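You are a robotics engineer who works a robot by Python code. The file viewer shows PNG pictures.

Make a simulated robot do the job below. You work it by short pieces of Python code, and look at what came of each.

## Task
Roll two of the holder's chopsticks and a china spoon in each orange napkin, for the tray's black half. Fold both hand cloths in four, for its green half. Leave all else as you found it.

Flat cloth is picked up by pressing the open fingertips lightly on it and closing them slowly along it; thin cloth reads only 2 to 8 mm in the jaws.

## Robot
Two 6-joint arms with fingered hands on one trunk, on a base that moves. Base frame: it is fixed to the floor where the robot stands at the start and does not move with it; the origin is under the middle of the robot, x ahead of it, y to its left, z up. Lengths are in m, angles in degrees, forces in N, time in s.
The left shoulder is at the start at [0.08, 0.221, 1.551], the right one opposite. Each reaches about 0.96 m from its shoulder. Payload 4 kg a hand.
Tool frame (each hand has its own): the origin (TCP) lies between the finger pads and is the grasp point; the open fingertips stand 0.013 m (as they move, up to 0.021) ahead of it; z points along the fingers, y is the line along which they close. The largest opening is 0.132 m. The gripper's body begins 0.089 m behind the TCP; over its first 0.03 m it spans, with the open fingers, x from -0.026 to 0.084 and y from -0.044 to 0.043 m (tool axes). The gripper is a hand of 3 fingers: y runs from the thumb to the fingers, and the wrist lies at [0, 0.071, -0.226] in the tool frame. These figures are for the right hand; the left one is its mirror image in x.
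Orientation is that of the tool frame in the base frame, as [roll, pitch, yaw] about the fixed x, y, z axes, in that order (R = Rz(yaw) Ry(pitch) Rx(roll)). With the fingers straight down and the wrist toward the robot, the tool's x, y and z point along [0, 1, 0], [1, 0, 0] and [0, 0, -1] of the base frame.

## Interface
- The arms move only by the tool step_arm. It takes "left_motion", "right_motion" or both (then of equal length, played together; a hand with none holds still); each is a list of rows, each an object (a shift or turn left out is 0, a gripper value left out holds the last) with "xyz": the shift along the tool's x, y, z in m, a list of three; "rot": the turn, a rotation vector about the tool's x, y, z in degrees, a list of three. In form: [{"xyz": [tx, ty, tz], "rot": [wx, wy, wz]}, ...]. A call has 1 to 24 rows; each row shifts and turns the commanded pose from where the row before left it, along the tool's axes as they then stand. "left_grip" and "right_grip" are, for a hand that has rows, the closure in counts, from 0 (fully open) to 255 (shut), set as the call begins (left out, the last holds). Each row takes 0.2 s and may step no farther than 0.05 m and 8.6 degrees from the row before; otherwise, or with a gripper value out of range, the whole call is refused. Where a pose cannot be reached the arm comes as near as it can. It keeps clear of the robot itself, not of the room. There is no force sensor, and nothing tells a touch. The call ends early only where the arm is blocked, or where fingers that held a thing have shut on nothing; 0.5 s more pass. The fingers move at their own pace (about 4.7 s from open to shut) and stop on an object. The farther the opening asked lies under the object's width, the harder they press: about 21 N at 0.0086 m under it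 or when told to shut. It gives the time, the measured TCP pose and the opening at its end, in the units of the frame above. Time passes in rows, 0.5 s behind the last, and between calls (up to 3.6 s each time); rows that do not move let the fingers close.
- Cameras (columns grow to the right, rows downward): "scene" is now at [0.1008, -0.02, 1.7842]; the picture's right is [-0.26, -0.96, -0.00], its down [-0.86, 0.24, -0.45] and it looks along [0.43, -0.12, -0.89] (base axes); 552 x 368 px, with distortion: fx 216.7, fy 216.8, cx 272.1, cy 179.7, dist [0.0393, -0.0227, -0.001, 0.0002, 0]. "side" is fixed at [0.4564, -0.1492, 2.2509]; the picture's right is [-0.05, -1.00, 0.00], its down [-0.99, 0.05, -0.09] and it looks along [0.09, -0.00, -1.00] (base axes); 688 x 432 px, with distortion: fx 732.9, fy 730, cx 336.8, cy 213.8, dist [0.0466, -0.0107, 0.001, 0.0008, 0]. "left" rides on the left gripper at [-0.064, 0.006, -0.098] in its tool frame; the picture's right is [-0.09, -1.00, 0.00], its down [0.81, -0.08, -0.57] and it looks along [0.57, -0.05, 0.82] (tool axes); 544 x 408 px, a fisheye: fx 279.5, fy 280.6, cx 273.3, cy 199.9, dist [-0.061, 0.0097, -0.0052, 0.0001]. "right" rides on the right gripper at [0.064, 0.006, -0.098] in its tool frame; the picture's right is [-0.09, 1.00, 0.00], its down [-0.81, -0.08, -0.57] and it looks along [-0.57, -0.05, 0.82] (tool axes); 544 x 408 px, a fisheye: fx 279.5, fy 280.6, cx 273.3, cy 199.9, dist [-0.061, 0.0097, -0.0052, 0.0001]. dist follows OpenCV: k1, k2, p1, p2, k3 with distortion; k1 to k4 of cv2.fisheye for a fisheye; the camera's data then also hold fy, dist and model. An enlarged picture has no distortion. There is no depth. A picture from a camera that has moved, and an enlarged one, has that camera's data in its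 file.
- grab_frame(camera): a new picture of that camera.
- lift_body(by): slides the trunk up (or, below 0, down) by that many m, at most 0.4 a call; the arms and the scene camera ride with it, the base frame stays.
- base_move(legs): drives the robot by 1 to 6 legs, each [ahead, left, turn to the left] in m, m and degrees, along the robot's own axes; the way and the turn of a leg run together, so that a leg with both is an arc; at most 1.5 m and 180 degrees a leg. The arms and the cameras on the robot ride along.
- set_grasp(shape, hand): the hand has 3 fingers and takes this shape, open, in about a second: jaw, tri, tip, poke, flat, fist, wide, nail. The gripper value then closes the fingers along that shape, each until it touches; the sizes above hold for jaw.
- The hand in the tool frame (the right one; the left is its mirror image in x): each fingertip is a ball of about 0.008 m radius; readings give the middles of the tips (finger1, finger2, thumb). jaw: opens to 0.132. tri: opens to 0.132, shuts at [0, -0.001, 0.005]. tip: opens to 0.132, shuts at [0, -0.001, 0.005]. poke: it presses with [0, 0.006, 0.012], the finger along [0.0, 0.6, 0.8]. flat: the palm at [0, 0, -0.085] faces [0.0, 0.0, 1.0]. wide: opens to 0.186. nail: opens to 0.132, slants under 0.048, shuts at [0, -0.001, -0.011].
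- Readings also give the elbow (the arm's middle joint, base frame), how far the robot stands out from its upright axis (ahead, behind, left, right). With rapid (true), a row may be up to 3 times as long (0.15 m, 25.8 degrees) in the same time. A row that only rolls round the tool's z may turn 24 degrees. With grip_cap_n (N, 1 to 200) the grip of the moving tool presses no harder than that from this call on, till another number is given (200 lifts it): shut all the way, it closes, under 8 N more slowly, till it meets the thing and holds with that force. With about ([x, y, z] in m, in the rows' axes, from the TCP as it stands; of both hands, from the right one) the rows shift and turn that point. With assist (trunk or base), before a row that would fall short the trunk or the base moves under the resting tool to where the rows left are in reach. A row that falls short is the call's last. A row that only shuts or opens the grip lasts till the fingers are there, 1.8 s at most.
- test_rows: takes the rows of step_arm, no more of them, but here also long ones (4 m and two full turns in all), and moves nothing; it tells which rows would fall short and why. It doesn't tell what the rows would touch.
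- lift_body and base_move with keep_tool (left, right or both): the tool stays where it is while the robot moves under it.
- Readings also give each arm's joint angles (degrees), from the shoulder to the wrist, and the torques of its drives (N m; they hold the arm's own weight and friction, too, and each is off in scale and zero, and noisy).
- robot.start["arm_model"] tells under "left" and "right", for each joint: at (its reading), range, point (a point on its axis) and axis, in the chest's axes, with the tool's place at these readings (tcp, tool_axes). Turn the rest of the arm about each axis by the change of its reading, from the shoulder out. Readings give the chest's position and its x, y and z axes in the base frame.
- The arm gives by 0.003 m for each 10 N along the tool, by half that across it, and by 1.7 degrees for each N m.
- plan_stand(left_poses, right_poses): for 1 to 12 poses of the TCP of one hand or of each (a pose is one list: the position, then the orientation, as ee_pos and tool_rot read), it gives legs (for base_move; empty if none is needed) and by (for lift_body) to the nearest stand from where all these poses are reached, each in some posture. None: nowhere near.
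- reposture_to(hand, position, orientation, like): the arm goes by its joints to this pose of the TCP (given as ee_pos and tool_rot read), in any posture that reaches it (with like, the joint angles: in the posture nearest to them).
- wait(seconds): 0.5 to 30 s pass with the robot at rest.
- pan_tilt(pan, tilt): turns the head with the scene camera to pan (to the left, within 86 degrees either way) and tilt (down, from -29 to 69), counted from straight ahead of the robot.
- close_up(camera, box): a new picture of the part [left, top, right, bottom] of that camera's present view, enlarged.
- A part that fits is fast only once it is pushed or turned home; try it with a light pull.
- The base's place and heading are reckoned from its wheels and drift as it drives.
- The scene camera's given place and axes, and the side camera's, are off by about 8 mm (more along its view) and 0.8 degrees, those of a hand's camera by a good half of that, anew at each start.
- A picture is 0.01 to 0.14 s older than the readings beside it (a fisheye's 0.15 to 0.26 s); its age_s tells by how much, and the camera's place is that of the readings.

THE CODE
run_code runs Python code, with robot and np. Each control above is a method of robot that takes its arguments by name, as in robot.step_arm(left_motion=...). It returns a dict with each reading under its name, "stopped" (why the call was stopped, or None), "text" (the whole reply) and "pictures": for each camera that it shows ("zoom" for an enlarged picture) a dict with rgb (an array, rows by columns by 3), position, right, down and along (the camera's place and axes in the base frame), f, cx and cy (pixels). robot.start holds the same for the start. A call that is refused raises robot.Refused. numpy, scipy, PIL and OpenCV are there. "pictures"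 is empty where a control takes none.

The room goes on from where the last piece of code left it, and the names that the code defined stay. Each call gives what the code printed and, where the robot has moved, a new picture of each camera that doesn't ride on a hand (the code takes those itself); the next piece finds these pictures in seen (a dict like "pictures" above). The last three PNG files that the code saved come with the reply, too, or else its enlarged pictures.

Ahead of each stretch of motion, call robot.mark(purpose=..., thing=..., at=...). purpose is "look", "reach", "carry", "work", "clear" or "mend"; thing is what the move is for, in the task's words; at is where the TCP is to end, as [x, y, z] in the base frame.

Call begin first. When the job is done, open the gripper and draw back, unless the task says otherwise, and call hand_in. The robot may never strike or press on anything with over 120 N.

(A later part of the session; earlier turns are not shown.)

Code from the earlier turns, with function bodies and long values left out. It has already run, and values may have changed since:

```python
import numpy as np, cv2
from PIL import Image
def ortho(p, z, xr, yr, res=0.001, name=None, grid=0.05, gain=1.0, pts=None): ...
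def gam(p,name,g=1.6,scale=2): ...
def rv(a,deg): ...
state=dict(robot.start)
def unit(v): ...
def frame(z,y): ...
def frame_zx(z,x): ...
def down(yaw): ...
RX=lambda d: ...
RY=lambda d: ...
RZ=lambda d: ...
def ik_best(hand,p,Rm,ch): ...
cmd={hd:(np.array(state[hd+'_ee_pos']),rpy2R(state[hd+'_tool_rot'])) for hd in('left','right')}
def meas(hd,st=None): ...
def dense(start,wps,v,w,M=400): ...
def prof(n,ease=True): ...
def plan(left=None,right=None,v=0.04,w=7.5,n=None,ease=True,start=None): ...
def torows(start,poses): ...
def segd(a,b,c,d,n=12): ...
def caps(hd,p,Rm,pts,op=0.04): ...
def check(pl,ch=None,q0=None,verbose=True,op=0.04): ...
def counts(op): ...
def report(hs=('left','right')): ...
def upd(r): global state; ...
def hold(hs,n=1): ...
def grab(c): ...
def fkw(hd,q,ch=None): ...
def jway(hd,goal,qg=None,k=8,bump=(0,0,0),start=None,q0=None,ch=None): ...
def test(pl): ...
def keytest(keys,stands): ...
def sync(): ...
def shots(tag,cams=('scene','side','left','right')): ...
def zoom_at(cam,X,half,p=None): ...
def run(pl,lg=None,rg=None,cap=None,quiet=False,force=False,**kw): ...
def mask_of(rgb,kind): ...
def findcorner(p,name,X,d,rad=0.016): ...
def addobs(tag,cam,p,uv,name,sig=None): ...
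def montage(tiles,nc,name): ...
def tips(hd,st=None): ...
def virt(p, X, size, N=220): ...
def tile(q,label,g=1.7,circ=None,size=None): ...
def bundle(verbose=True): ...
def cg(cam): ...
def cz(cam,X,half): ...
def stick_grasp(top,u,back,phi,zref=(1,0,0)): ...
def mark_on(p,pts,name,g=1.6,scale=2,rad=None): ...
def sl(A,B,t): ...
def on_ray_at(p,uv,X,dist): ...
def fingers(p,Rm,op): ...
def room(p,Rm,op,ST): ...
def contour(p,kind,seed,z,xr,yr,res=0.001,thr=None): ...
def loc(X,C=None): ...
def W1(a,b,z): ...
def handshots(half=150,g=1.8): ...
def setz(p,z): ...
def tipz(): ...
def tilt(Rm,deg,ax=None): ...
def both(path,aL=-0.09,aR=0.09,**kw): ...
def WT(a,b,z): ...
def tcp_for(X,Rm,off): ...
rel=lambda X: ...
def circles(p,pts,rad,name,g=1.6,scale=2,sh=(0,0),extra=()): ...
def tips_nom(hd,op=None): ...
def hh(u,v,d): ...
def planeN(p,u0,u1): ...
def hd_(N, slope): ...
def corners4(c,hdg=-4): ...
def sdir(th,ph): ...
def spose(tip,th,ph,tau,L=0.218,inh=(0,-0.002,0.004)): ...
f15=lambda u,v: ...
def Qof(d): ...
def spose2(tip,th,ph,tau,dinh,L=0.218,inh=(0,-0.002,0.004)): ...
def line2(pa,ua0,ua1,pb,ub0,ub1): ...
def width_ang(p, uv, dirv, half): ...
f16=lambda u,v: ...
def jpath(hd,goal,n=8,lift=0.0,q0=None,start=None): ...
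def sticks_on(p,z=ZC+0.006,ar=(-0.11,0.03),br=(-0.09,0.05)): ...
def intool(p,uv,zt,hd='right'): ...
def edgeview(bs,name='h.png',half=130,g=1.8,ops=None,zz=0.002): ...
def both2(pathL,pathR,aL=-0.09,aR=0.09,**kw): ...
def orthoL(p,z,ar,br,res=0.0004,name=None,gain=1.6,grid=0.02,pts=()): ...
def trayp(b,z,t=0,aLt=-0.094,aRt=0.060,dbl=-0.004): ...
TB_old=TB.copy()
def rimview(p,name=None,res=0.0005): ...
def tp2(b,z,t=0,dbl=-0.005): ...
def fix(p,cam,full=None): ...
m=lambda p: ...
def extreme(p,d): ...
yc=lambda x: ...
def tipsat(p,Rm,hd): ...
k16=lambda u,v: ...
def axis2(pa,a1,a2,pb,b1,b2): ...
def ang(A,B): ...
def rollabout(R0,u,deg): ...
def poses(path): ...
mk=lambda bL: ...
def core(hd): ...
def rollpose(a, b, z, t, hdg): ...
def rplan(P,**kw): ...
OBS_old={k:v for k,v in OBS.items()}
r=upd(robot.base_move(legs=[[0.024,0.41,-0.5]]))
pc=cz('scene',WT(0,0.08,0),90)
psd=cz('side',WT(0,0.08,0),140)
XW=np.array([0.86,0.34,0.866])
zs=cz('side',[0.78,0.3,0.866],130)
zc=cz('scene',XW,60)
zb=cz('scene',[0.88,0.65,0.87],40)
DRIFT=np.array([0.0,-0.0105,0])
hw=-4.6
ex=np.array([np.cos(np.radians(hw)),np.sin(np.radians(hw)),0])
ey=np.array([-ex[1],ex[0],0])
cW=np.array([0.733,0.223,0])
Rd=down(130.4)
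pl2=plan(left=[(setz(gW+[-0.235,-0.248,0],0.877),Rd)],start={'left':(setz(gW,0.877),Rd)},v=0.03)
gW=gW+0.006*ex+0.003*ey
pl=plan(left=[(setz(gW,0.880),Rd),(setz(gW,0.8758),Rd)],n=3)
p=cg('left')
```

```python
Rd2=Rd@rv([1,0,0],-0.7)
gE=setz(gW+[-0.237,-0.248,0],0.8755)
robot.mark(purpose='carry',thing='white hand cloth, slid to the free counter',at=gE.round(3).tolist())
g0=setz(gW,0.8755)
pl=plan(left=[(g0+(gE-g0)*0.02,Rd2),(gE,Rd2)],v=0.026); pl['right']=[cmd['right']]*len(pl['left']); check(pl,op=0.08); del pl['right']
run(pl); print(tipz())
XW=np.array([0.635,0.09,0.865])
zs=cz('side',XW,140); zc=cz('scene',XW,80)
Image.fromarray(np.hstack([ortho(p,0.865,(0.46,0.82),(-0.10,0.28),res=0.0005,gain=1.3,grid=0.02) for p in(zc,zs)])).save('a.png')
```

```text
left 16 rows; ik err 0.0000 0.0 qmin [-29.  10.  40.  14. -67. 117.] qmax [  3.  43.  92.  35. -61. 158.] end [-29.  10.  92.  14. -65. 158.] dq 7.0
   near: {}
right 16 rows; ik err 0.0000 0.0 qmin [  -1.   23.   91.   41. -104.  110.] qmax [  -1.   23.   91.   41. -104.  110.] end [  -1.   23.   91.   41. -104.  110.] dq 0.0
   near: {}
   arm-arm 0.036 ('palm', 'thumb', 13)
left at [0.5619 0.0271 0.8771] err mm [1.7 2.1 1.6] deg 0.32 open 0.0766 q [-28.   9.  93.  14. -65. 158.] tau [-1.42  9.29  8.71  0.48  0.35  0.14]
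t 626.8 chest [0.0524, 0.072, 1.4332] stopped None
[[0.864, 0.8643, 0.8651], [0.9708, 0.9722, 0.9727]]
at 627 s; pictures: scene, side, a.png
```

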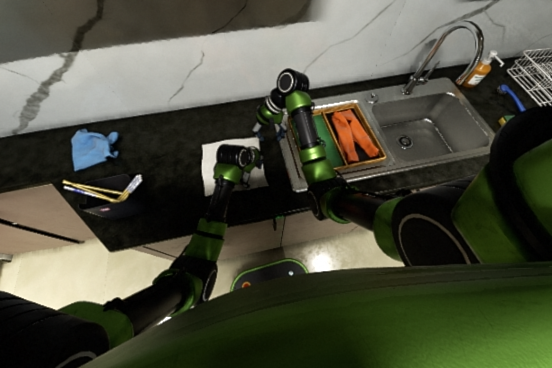

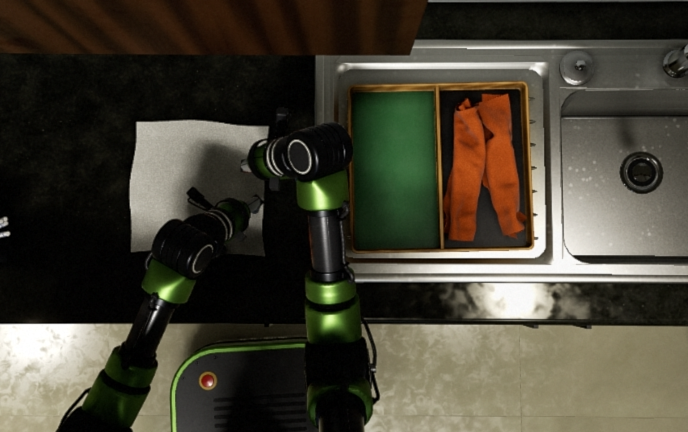

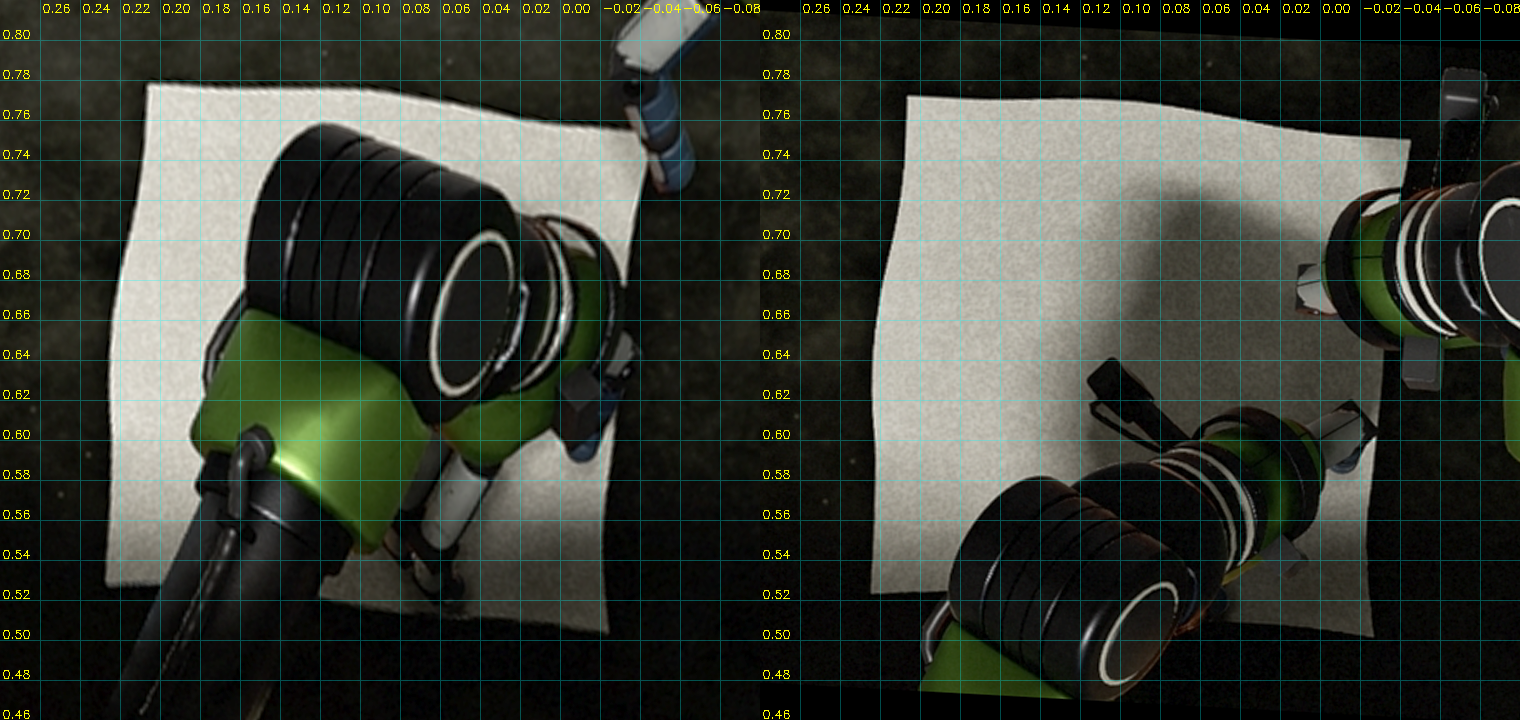

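```python
def sq(FL,FR,NR,NL,z=0.865):
    P=[np.array([p[0],p[1],z]) for p in(FL,FR,NR,NL)]; return dict(zip(('fl','fr','nr','nl'),P))
Q=sq((0.774,0.207),(0.752,-0.044),(0.503,-0.0255),(0.5255,0.2255))
M0=(Q['nl']+Q['nr'])/2; M1=(Q['fl']+Q['fr'])/2; ex=unit(M1-M0); ey=np.array([-ex[1],ex[0],0]); hw=np.degrees(np.arctan2(ex[1],ex[0])); print(M0,M1,hw)
RLw,RRw=down(90+hw),down(-90+hw)
gL=M0+ex*0.042; gR=M1-ex*0.042
robot.mark(purpose='reach',thing='white hand cloth, its middle line',at=setz(gR,0.877).round(3).tolist())
pL=cmd['left'][0]; pR=cmd['right'][0]
wl=[(setz(pL,0.893),Rd),(setz((pL+gL)/2,0.903),sl(Rd,RLw,0.5)),(setz(gL,0.895),RLw),(setz(gL,0.885),RLw)]
wr=[([0.70,-0.03,0.96],RRw),(setz(gR+[0.003,-0.01,0],0.91),RRw),(setz(gR,0.885),RRw)]
pl=plan(left=wl,right=wr,n=11); check(pl,op=0.05)
# look ahead: lift and lay
def wpose(b,z,t,sp=0.0):
    m=(gL+gR)/2; d=np.linalg.norm(gR-gL)/2+sp
    return {'left':(setz(m-ex*d+ey*b,z),rv(ex,t)@RLw),'right':(setz(m+ex*d+ey*b,z),rv(ex,t)@RRw)}
PP=[wpose(0,0.877,0),wpose(0.0,0.93,0),wpose(0.02,0.995,0),wpose(0.0,0.975,8),wpose(-0.05,0.935,22),wpose(-0.10,0.90,35)]
check(rplan(PP,v=0.03,start={'left':pl['left'][-1],'right':pl['right'][-1]}),op=0.01)
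```

```text
[0.51425 0.1     0.865  ] [0.763  0.0815 0.865 ] -4.253363155876081
left 11 rows; ik err 0.0000 0.0 qmin [-29.  10.  92.  14. -93. 107.] qmax [-16.  11.  97.  39. -66. 158.] end [-16.  11.  92.  39. -92. 107.] dq 7.0
   near: {}
right 11 rows; ik err 0.0000 0.0 qmin [ -16.   25.   45.   38. -103.  102.] qmax [ -1.  41.  88.  41. -74. 110.] end [-16.  41.  45.  39. -74. 102.] dq 6.0
   near: {}
   arm-arm 0.034 ('cam', 'palm', 10)
left 12 rows; ik err 0.0000 0.0 qmin [ -41.   11.   69.    4. -106.  107.] qmax [-14.  28. 105.  41. -92. 128.] end [-41.  28.  69.   4. -94. 128.] dq 8.0
   near: {}
right 12 rows; ik err 0.0000 0.0 qmin [-17.  33.  43.  37. -88.  78.] qmax [  5.  41.  63.  75. -74. 114.] end [  5.  36.  43.  75. -88.  78.] dq 7.0
   near: {}
   arm-arm -0.003 ('wrist', 'fore', 11)
at 627 s; pictures: none, as the robot has not moved
```

```python
run(pl,lg=counts(0.05),rg=counts(0.05))
print(state['left_fingertips'],state['right_fingertips'],tipz())
pl_=cg('left'); pr=cg('right')
T=list(tips('left'))+list(tips('right'))
Image.fromarray(np.hstack([ortho(p,0.865,(0.46,0.82),(-0.10,0.28),res=0.0005,gain=1.5,grid=0.02,pts=T+list(Q.values())) for p in(pl_,pr)])).save('a.png')
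for sg in(1,-1):
  for tt in(25,30,35):
    b0=0.02 if sg==1 else -0.125
    PP=[wpose(b0,0.995,0),wpose(b0-sg*0.02,0.975,sg*8),wpose(b0-sg*0.07,0.935,sg*tt*0.65),wpose(b0-sg*0.12,0.90,sg*tt)]
    print(sg,tt); check(rplan(PP,v=0.03),op=0.01)
```

```text
left at [0.5565 0.0993 0.8846] err mm [ 0.4  2.4 -0.4] deg 0.41 open 0.0496 q [-15.  10.  93.  39. -92. 107.] tau [-0.78 10.67  9.16  0.48  0.3   0.23]
right at [0.7212 0.0854 0.8849] err mm [ 0.1  0.8 -0.1] deg 0.27 open 0.049 q [-16.  40.  48.  38. -75. 103.] tau [-9.000e-01  2.977e+01  1.135e+01  6.500e-01 -3.800e-01 -1.000e-02]
t 630.3 chest [0.0532, 0.0727, 1.4332] stopped None
[[-0.0118, 0.0324, 0.0056], [0.0119, 0.0334, 0.0058], [0.0001, -0.034, 0.004]] [[0.0126, 0.0324, 0.0065], [-0.0123, 0.0335, 0.0053], [0.0002, -0.0343, 0.0044]] [[0.8709, 0.8706, 0.8728], [0.8705, 0.8716, 0.8724]]
1 25
left 11 rows; ik err 0.0000 0.0 qmin [ -38.   11.   77.   12. -107.  108.] qmax [-14.  24. 105.  41. -92. 125.] end [-38.  24.  77.  12. -92. 125.] dq 7.0
   near: {}
right 11 rows; ik err 0.0000 0.0 qmin [-17.  33.  48.  37. -86.  86.] qmax [  2.  41.  64.  65. -76. 114.] end [  2.  33.  52.  65. -86.  86.] dq 6.0
   near: {}
   arm-arm 0.017 ('wrist', 'fore', 10)
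1 30
left 11 rows; ik err 0.0000 0.0 qmin [ -40.   11.   73.    8. -107.  108.] qmax [-14.  26. 105.  41. -93. 127.] end [-40.  26.  73.   8. -93. 127.] dq 8.0
   near: {}
right 11 rows; ik err 0.0000 0.0 qmin [-17.  33.  48.  37. -87.  83.] qmax [  4.  41.  64.  70. -76. 114.] end [  4.  34.  48.  70. -87.  83.] dq 7.0
   near: {}
   arm-arm 0.008 ('wrist', 'fore', 10)
1 35
left 11 rows; ik err 0.0000 0.0 qmin [ -41.   11.   69.    4. -107.  108.] qmax [-14.  28. 105.  41. -94. 128.] end [-41.  28.  69.   4. -94. 128.] dq 8.0
   near: {}
right 11 rows; ik err 0.0000 0.0 qmin [-17.  33.  43.  37. -88.  79.] qmax [  5.  41.  64.  75. -76. 114.] end [  5.  35.  43.  75. -88.  79.] dq 8.0
   near: {}
   arm-arm -0.003 ('wrist', 'fore', 10)
-1 25
left 13 rows; ik err 0.0000 0.0 qmin [-29.   9.  88.  36. -95.  97.] qmax [ -5.  20.  97.  65. -90. 126.] end [ -5.   9.  88.  65. -92.  97.] dq 6.0
   near: {}
right 13 rows; ik err 0.0000 0.0 qmin [-24.  35.  27.  14. -98. 103.] qmax [ -5.  53.  73.  40. -73. 114.] end [-24.  53.  27.  14. -73. 114.] dq 10.0
   near: {}
   arm-arm 0.016 ('palm', 'fore', 5)
-1 30
left 13 rows; ik err 0.0000 0.0 qmin [-29.   9.  86.  36. -95.  94.] qmax [ -3.  20.  97.  70. -89. 126.] end [ -3.   9.  86.  70. -92.  94.] dq 7.0
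   near: {'c2': (0.048, 'wrist', 12)}
right 13 rows; ik err 0.0044 0.2 qmin [-25.  35.   7.  10. -98. 103.] qmax [ -5.  62.  73.  40. -64. 116.] end [-25.  62.   7.  10. -64. 115.] dq 17.0
   near: {}
   arm-arm 0.016 ('palm', 'fore', 5)
-1 35
left 13 rows; ik err 0.0000 0.0 qmin [-29.   9.  83.  36. -95.  92.] qmax [ -2.  20.  97.  75. -89. 126.] end [ -2.   9.  83.  75. -93.  92.] dq 8.0
   near: {'c7': (0.056, 'wrist', 12), 'c5': (0.044, 'wrist', 12), 'c6': (0.049, 'wrist', 12), 'c2': (0.031, 'wrist', 12)}
right 13 rows; ik err 0.0155 0.3 qmin [-27.  35.   4.   5. -98. 103.] qmax [ -5.  64.  73.  40. -64. 119.] end [-27.  60.  11.   5. -68. 119.] dq 30.0
   near: {}
   arm-arm 0.016 ('palm', 'fore', 5)
at 630 s; pictures: scene, side, a.png
```

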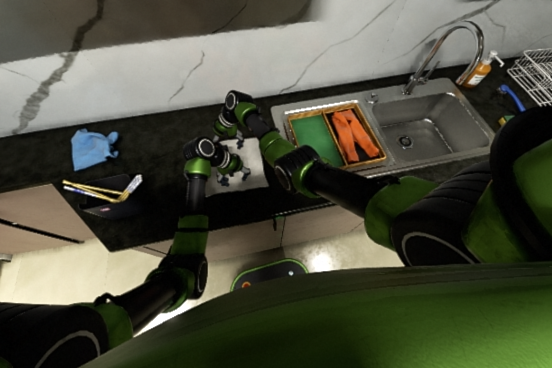

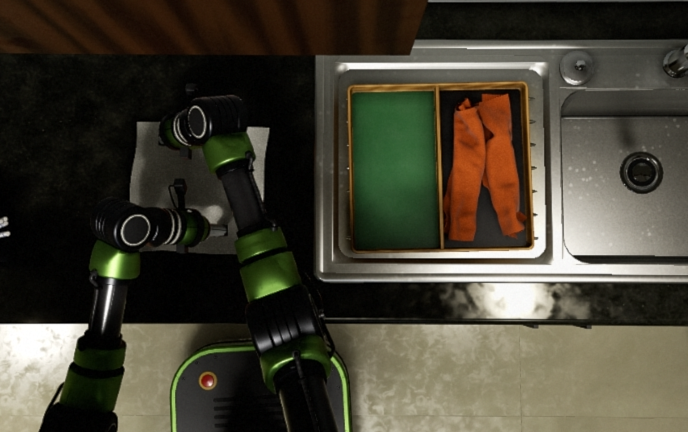

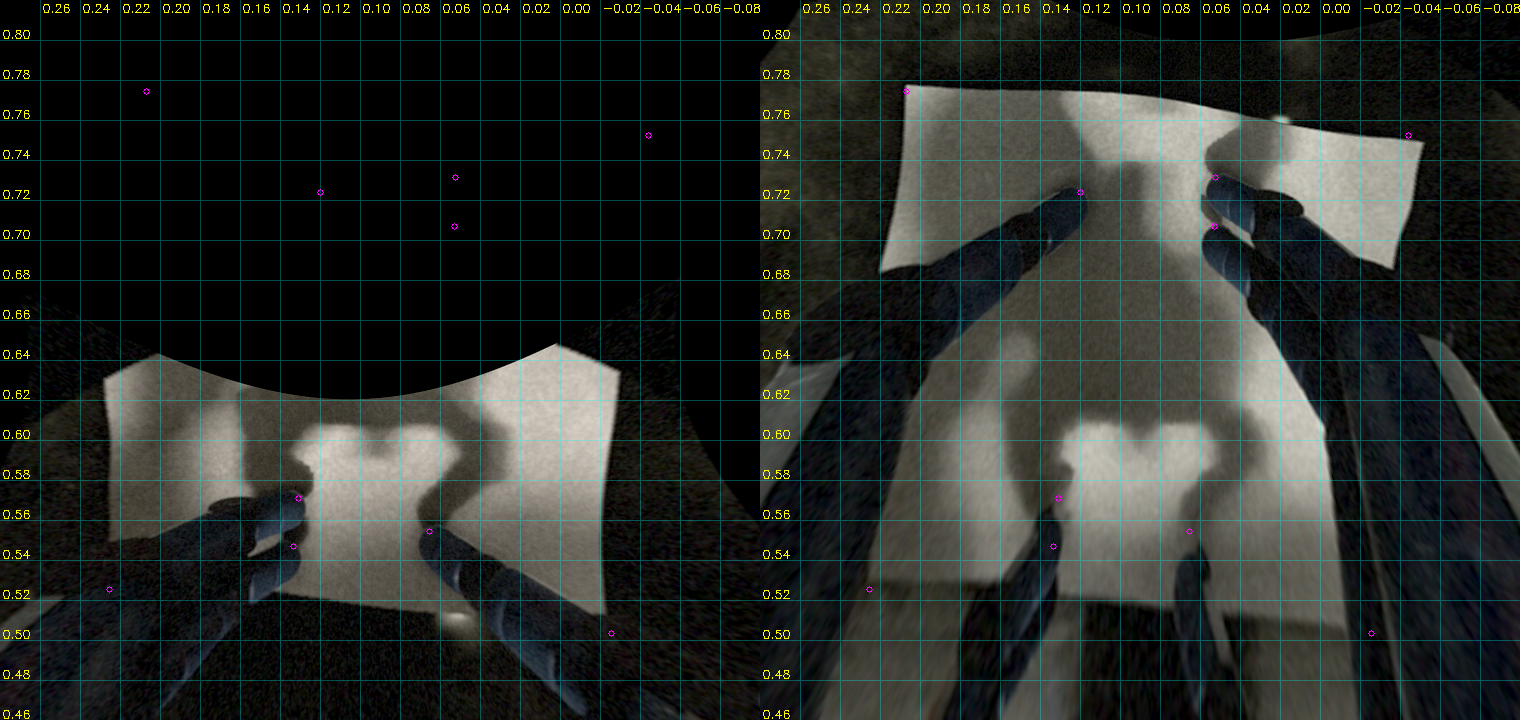

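```python
sync()
gL=np.array([0.556,0.1005,0]); gR=np.array([0.721,0.0845,0])
RLp=RLw@rv([1,0,0],-1.0); RRp=RRw@rv([1,0,0],-1.0)
pl=plan(left=[(setz(gL,0.8755),RLp)],right=[(setz(gR,0.8755),RRp)],n=3); run(pl); print(tipz())
pl=hold(('left','right'),11)
run(pl,lg=255,rg=255,cap=14)
print(state['left_fingertips'],state['right_fingertips'],tipz()); handshots(200,g=1.4)
XW=np.array([0.635,0.09,0.865]); zs=cz('side',XW,140); gam(zs,'b.png',1.4,2)
```

```text
left at [0.5563 0.1003 0.8777] err mm [ 0.3 -0.2  2.2] deg 0.32 open 0.0496 q [-16.  10.  92.  38. -92. 107.] tau [-0.58  9.06  7.71  0.03  0.17  0.03]
right at [0.7209 0.0847 0.8774] err mm [-0.1  0.2  1.9] deg 0.15 open 0.0493 q [-16.  40.  45.  38. -74. 103.] tau [-1.16 28.13  8.54  0.27 -0.35  0.  ]
t 631.2 chest [0.0522, 0.0725, 1.4334] stopped None
[[0.8648, 0.8647, 0.865], [0.8635, 0.8647, 0.8644]]
left at [0.5568 0.1003 0.8781] err mm [ 0.8 -0.2  2.6] deg 0.39 open 0.0037 q [-16.  10.  92.  38. -92. 107.] tau [-0.71  8.27  7.16  0.11 -0.01  0.17]
right at [0.721  0.0844 0.8775] err mm [ 0.  -0.1  2. ] deg 0.18 open 0.0022 q [-16.  40.  44.  38. -74. 103.] tau [-1.5  27.65  8.88  0.35 -0.1  -0.05]
t 635.9 chest [0.052, 0.0725, 1.4333] stopped None
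[[-0.0118, 0.0049, 0.0046], [0.0114, 0.0052, 0.0053], [0.0001, -0.0159, 0.0038]] [[0.0115, 0.0061, 0.0044], [-0.0117, 0.007, 0.0045], [-0.0004, -0.0122, 0.0038]] [[0.8657, 0.8649, 0.866], [0.8652, 0.8651, 0.8655]]
at 636 s; pictures: scene, side, h.png, b.png
```

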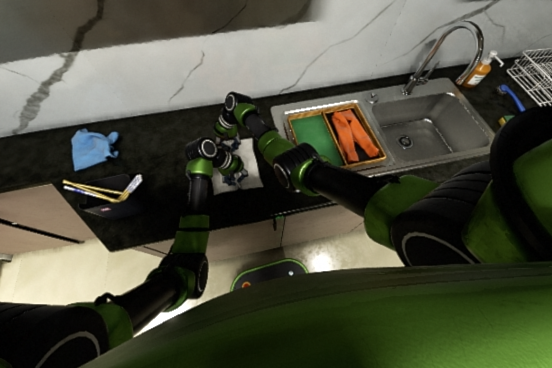

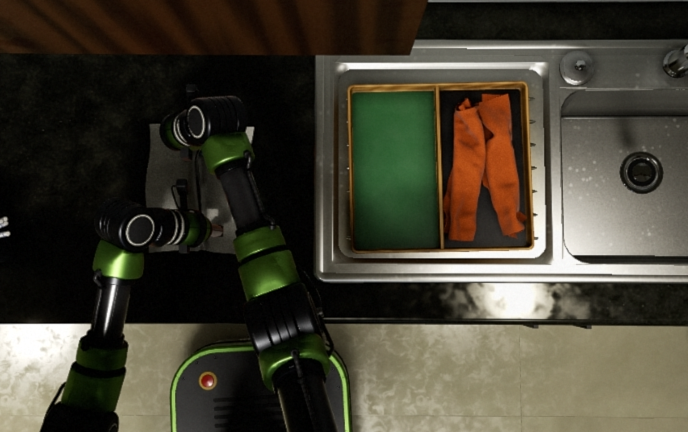

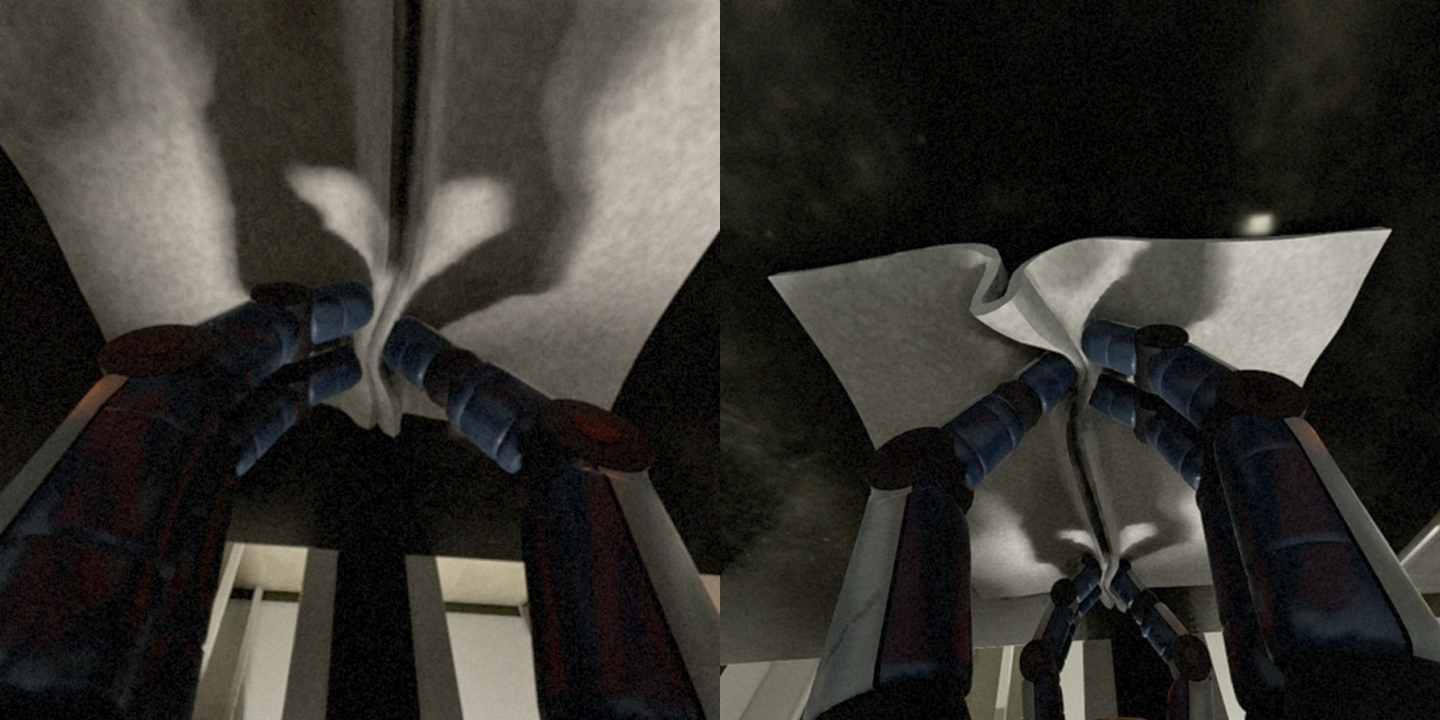

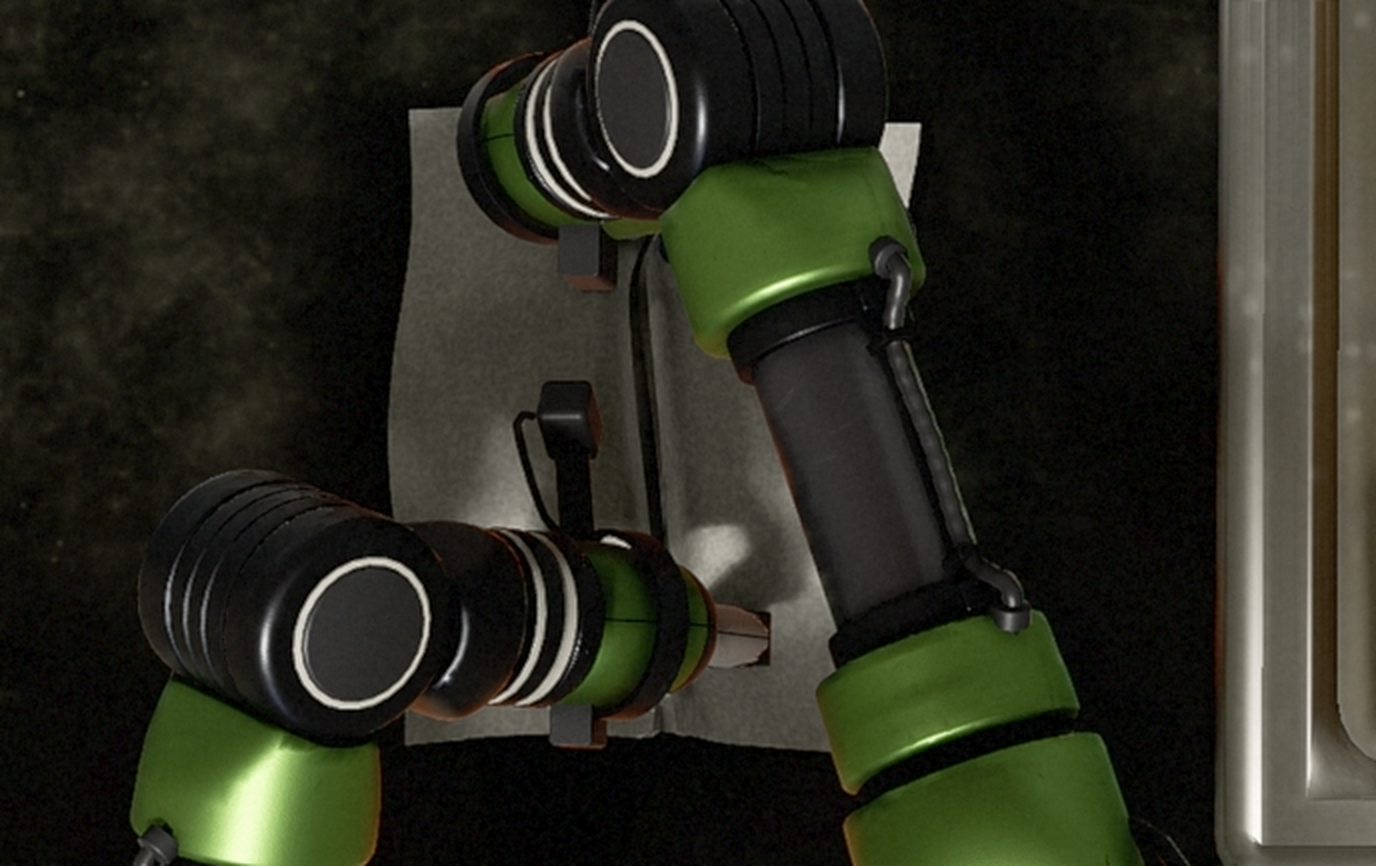

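```python
robot.mark(purpose='work',thing='white hand cloth, first fold',at=setz(gR-ey*0.085,0.90).round(3).tolist())
PP=[wpose(0,0.90,0),wpose(0.008,0.945,0,0.001),wpose(0.03,0.982,0,0.001)]
pl=rplan(PP,v=0.016); check(pl,op=0.01); run(pl)
handshots(204,g=1.4); XW=np.array([0.635,0.12,0.92]); zs=cz('side',XW,140); gam(zs,'b.png',1.4,2); gam(cz('scene',[0.53,0.13,0.92],45),'c.png',1.5,2)
```

```text
left 9 rows; ik err 0.0000 0.0 qmin [ -16.   11.   92.   38. -107.  107.] qmax [-12.  14. 105.  42. -92. 115.] end [ -12.   14.  105.   42. -107.  115.] dq 2.0
   near: {}
right 9 rows; ik err 0.0000 0.0 qmin [-19.  40.  44.  37. -84. 102.] qmax [-16.  42.  58.  39. -74. 114.] end [-19.  42.  58.  37. -84. 114.] dq 3.0
   near: {}
   arm-arm 0.034 ('cam', 'palm', 0)
left at [0.5575 0.1283 0.9818] err mm [ 0.4 -0.3 -0.2] deg 0.25 open 0.0037 q [ -12.   13.  106.   42. -107.  115.] tau [-1.42 11.45  8.49  0.8  -0.21  0.41]
right at [0.7236 0.1165 0.9819] err mm [-0.8  0.3 -0.1] deg 0.48 open 0.0022 q [-19.  42.  60.  36. -85. 115.] tau [-0.49 34.42 11.74  0.44  0.55 -0.19]
t 638.3 chest [0.0533, 0.0728, 1.4332] stopped None
at 641 s; pictures: scene, side, h.png, b.png, c.png
```

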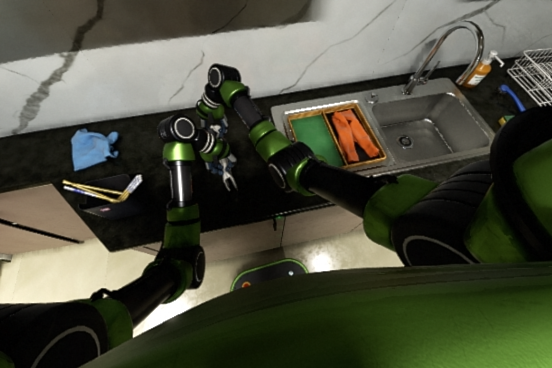

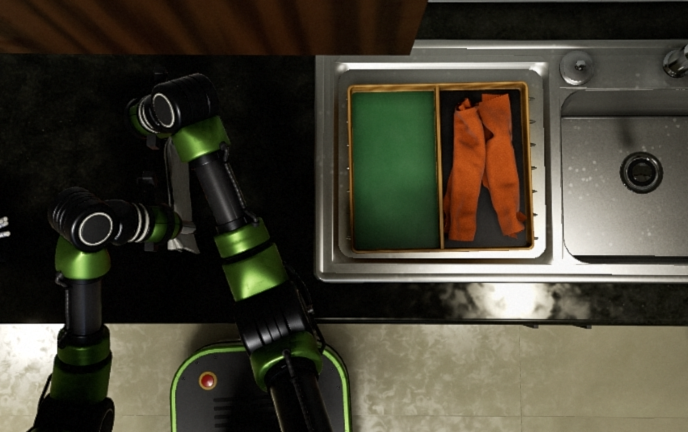

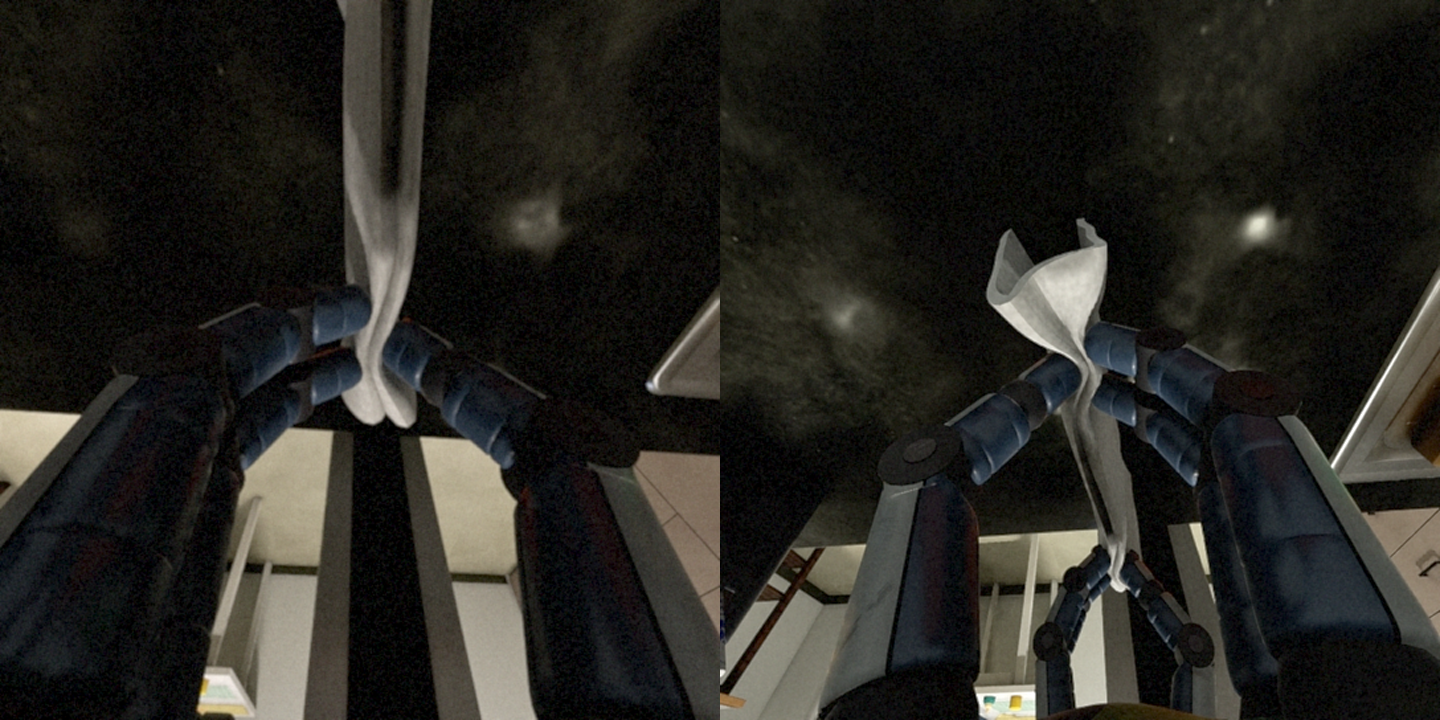

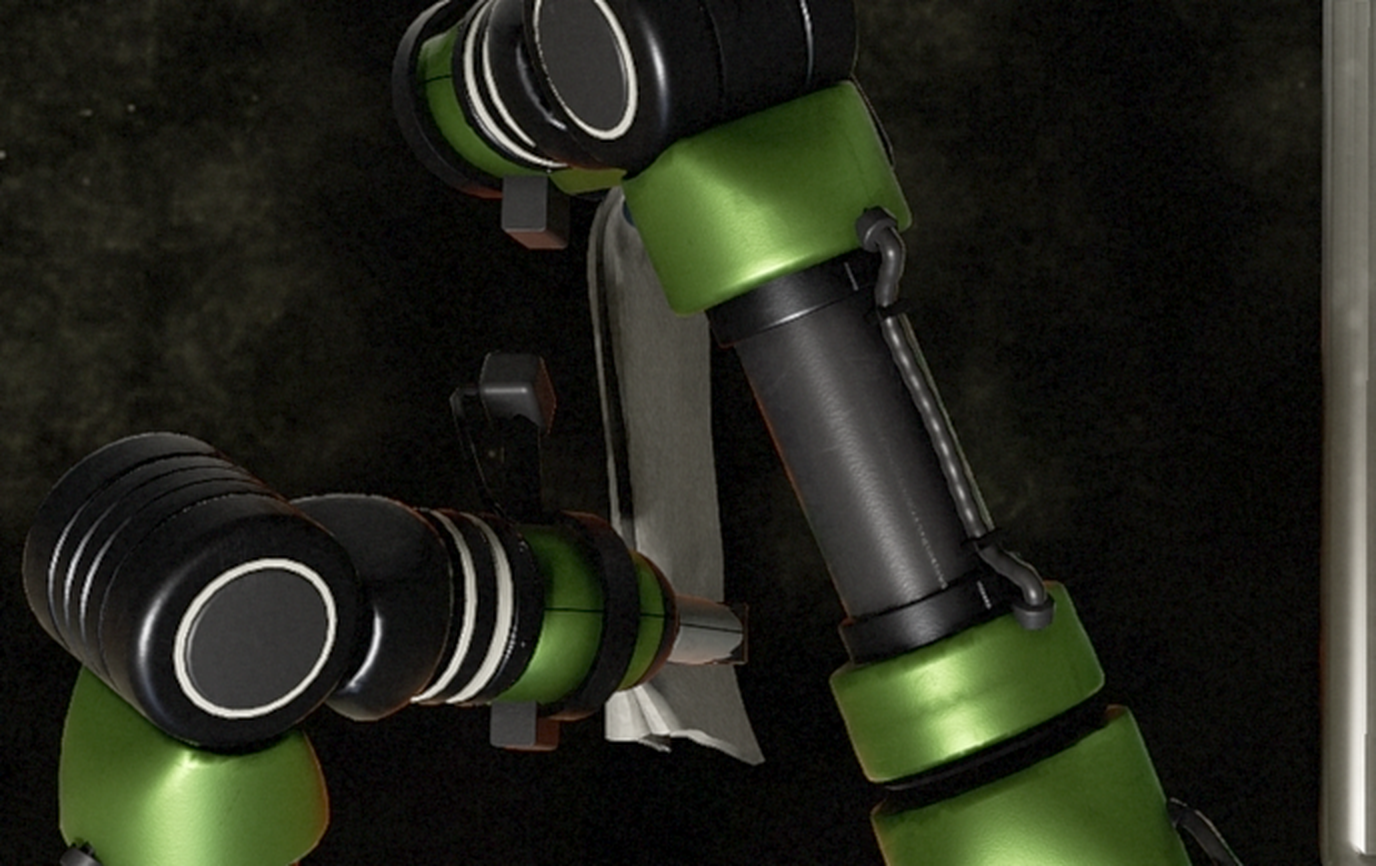

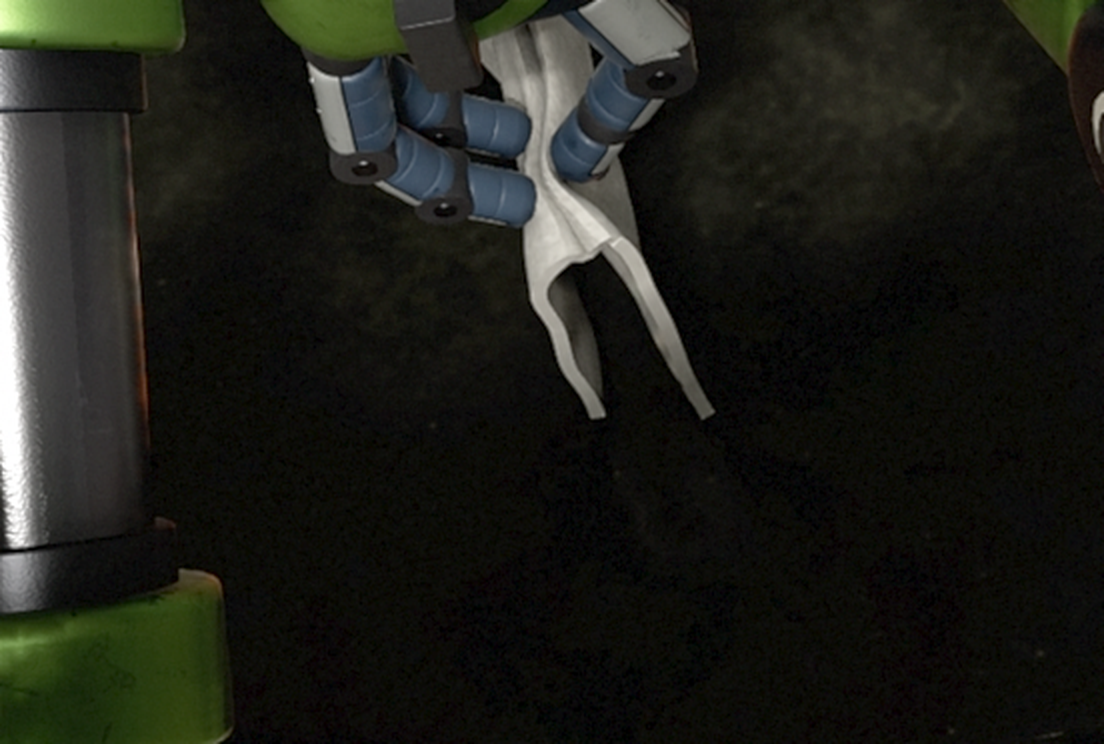

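```python
PP=[wpose(0.014,0.967,11,0.001),wpose(-0.013,0.949,18,0.001),wpose(-0.048,0.926,23,0.001),wpose(-0.083,0.902,26,0.001),wpose(-0.098,0.892,27,0.001)]
pl=rplan(PP,v=0.014); check(pl,op=0.01); run(pl)
handshots(204,g=1.4); XW=np.array([0.635,0.06,0.88]); zs=cz('side',XW,140); gam(zs,'b.png',1.4,2); gam(cz('scene',[0.55,0.06,0.88],45),'c.png',1.5,2)
```

```text
left 14 rows; ik err 0.0000 0.0 qmin [ -38.   14.   75.   11. -107.  115.] qmax [-14.  24. 105.  38. -92. 126.] end [-38.  24.  75.  11. -92. 126.] dq 6.0
   near: {}
right 14 rows; ik err 0.0000 0.0 qmin [-17.  34.  48.  40. -86.  83.] qmax [  2.  41.  61.  67. -82. 113.] end [  2.  34.  48.  67. -86.  83.] dq 6.0
   near: {}
   arm-arm 0.014 ('wrist', 'fore', 13)
left at [ 0.5476 -0.      0.8922] err mm [ 0.  -1.   0.2] deg 0.05 open 0.0037 q [-38.  23.  77.  11. -92. 126.] tau [-1.92 14.05  7.71  0.49 -0.17  0.36]
right at [ 0.714  -0.0123  0.8922] err mm [-0.9 -0.8  0.2] deg 0.39 open 0.0025 q [  2.  33.  50.  67. -86.  85.] tau [-0.6  30.69 11.01  1.22  0.1  -0.21]
t 644.8 chest [0.0532, 0.071, 1.4332] stopped None
at 645 s; pictures: scene, side, h.png, b.png, c.png
```

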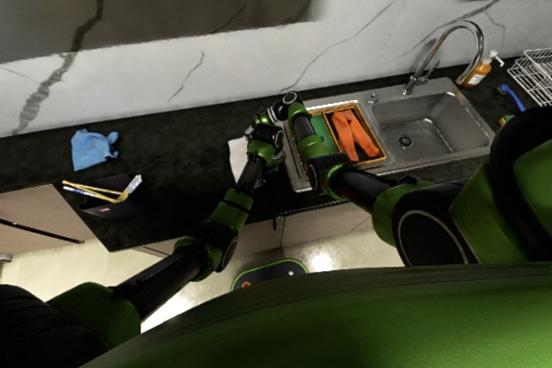

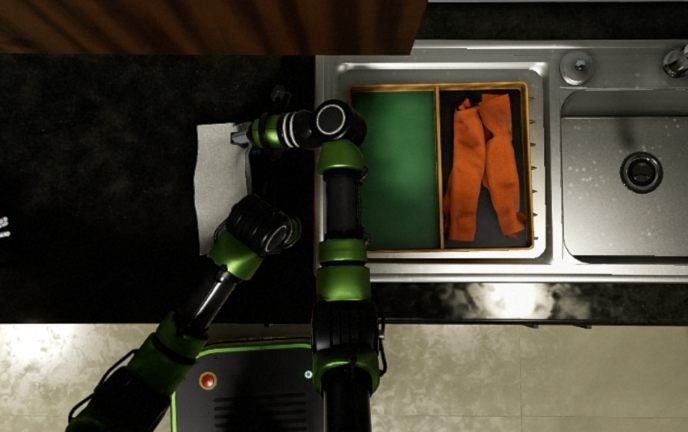

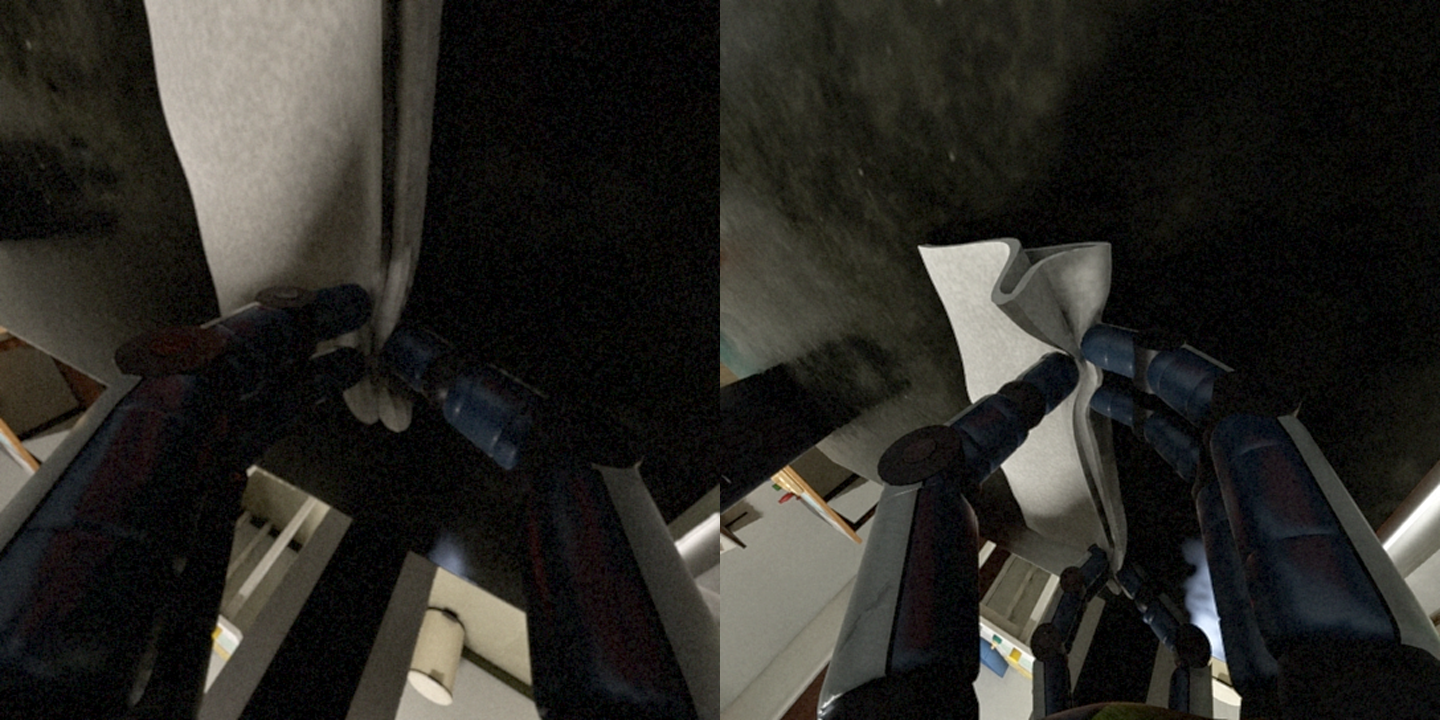

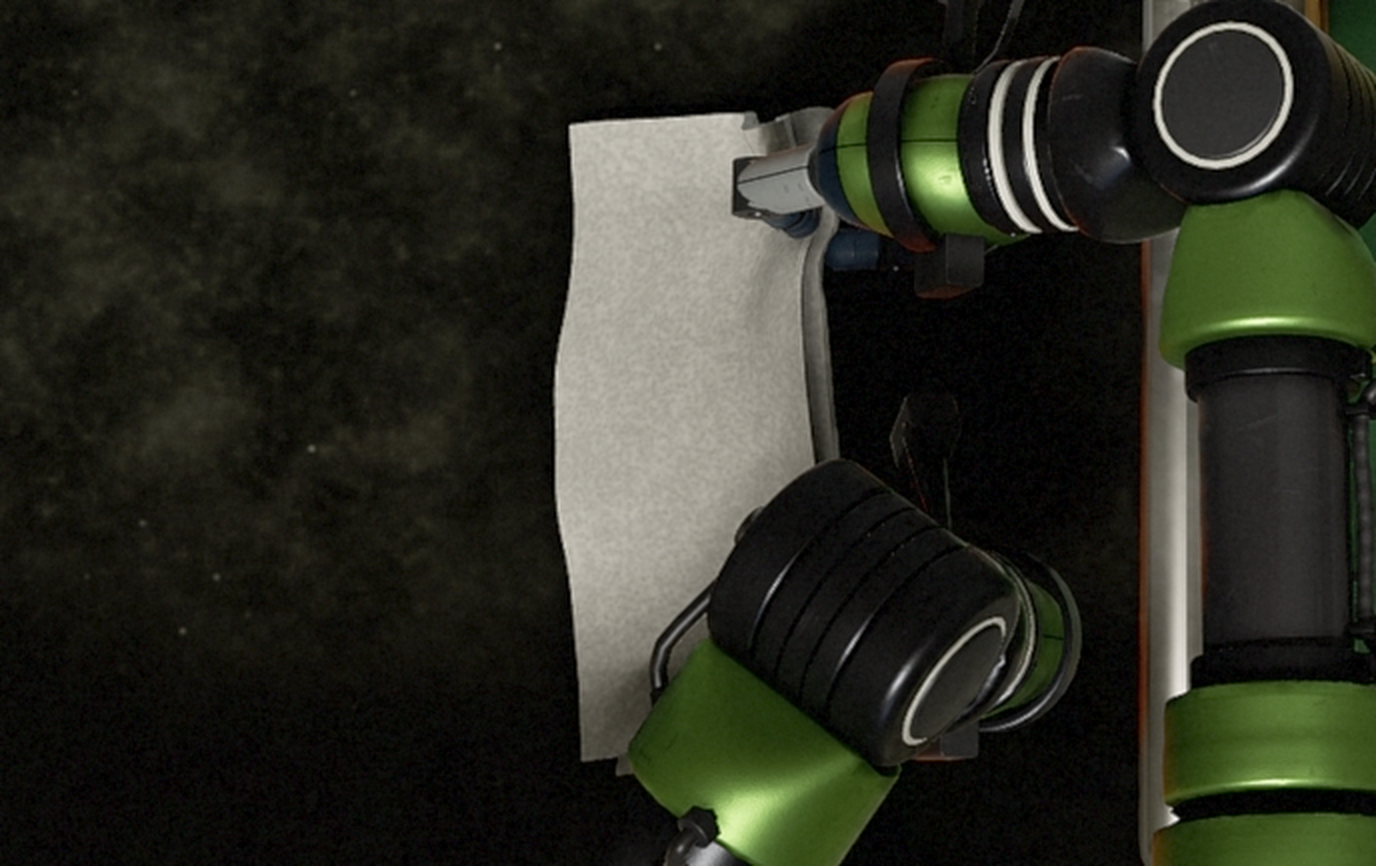

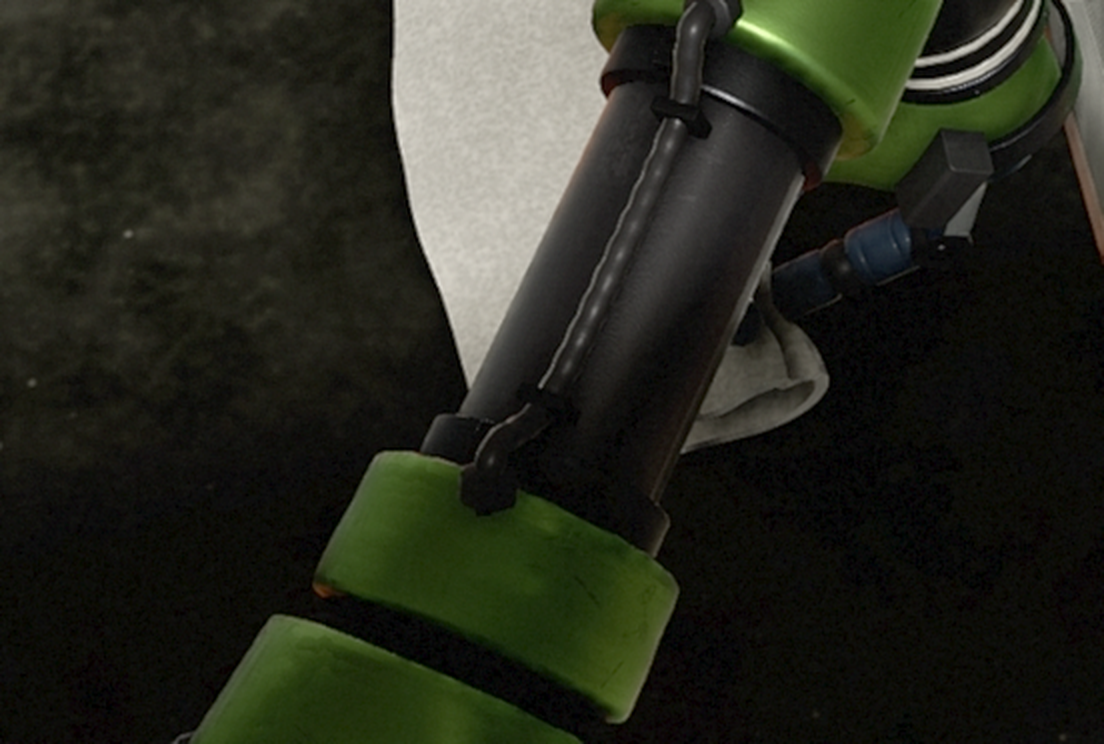

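```python
robot.mark(purpose='clear',thing='white hand cloth, folded once',at=setz(gR-ey*0.12,0.93).round(3).tolist())
PP=[wpose(-0.121,0.895,24,0.001)]
pl=rplan(PP,n=6,ease=False); check(pl,op=0.04); run(pl,lg=counts(0.04),rg=counts(0.04))
handshots(204,g=1.4); XW=np.array([0.635,0.06,0.88]); zs=cz('side',XW,140); gam(zs,'b.png',1.4,2); gam(cz('scene',[0.55,0.06,0.88],45),'c.png',1.5,2)
```

```text
left 6 rows; ik err 0.0000 0.0 qmin [-39.  24.  75.  11. -92. 126.] qmax [-38.  25.  75.  13. -90. 126.] end [-39.  25.  75.  13. -90. 126.] dq 0.0
   near: {}
right 6 rows; ik err 0.0000 0.0 qmin [  2.  34.  48.  64. -88.  84.] qmax [  4.  34.  51.  67. -86.  85.] end [  4.  34.  51.  64. -88.  85.] dq 1.0
   near: {}
   arm-arm 0.013 ('wrist', 'fore', 5)
left at [ 0.5448 -0.0222  0.8946] err mm [-1.1 -0.3 -0.4] deg 0.47 open 0.0409 q [-40.  24.  76.  13. -91. 127.] tau [-0.79 15.85  9.    0.1   0.2  -0.05]
right at [ 0.7126 -0.0352  0.8954] err mm [-0.6 -0.8  0.4] deg 0.52 open 0.0409 q [  4.  33.  52.  64. -88.  86.] tau [-1.4  27.86 10.36  1.09 -0.5   0.03]
t 647.3 chest [0.0532, 0.0711, 1.4332] stopped None
at 647 s; pictures: scene, side, h.png, b.png, c.png
```

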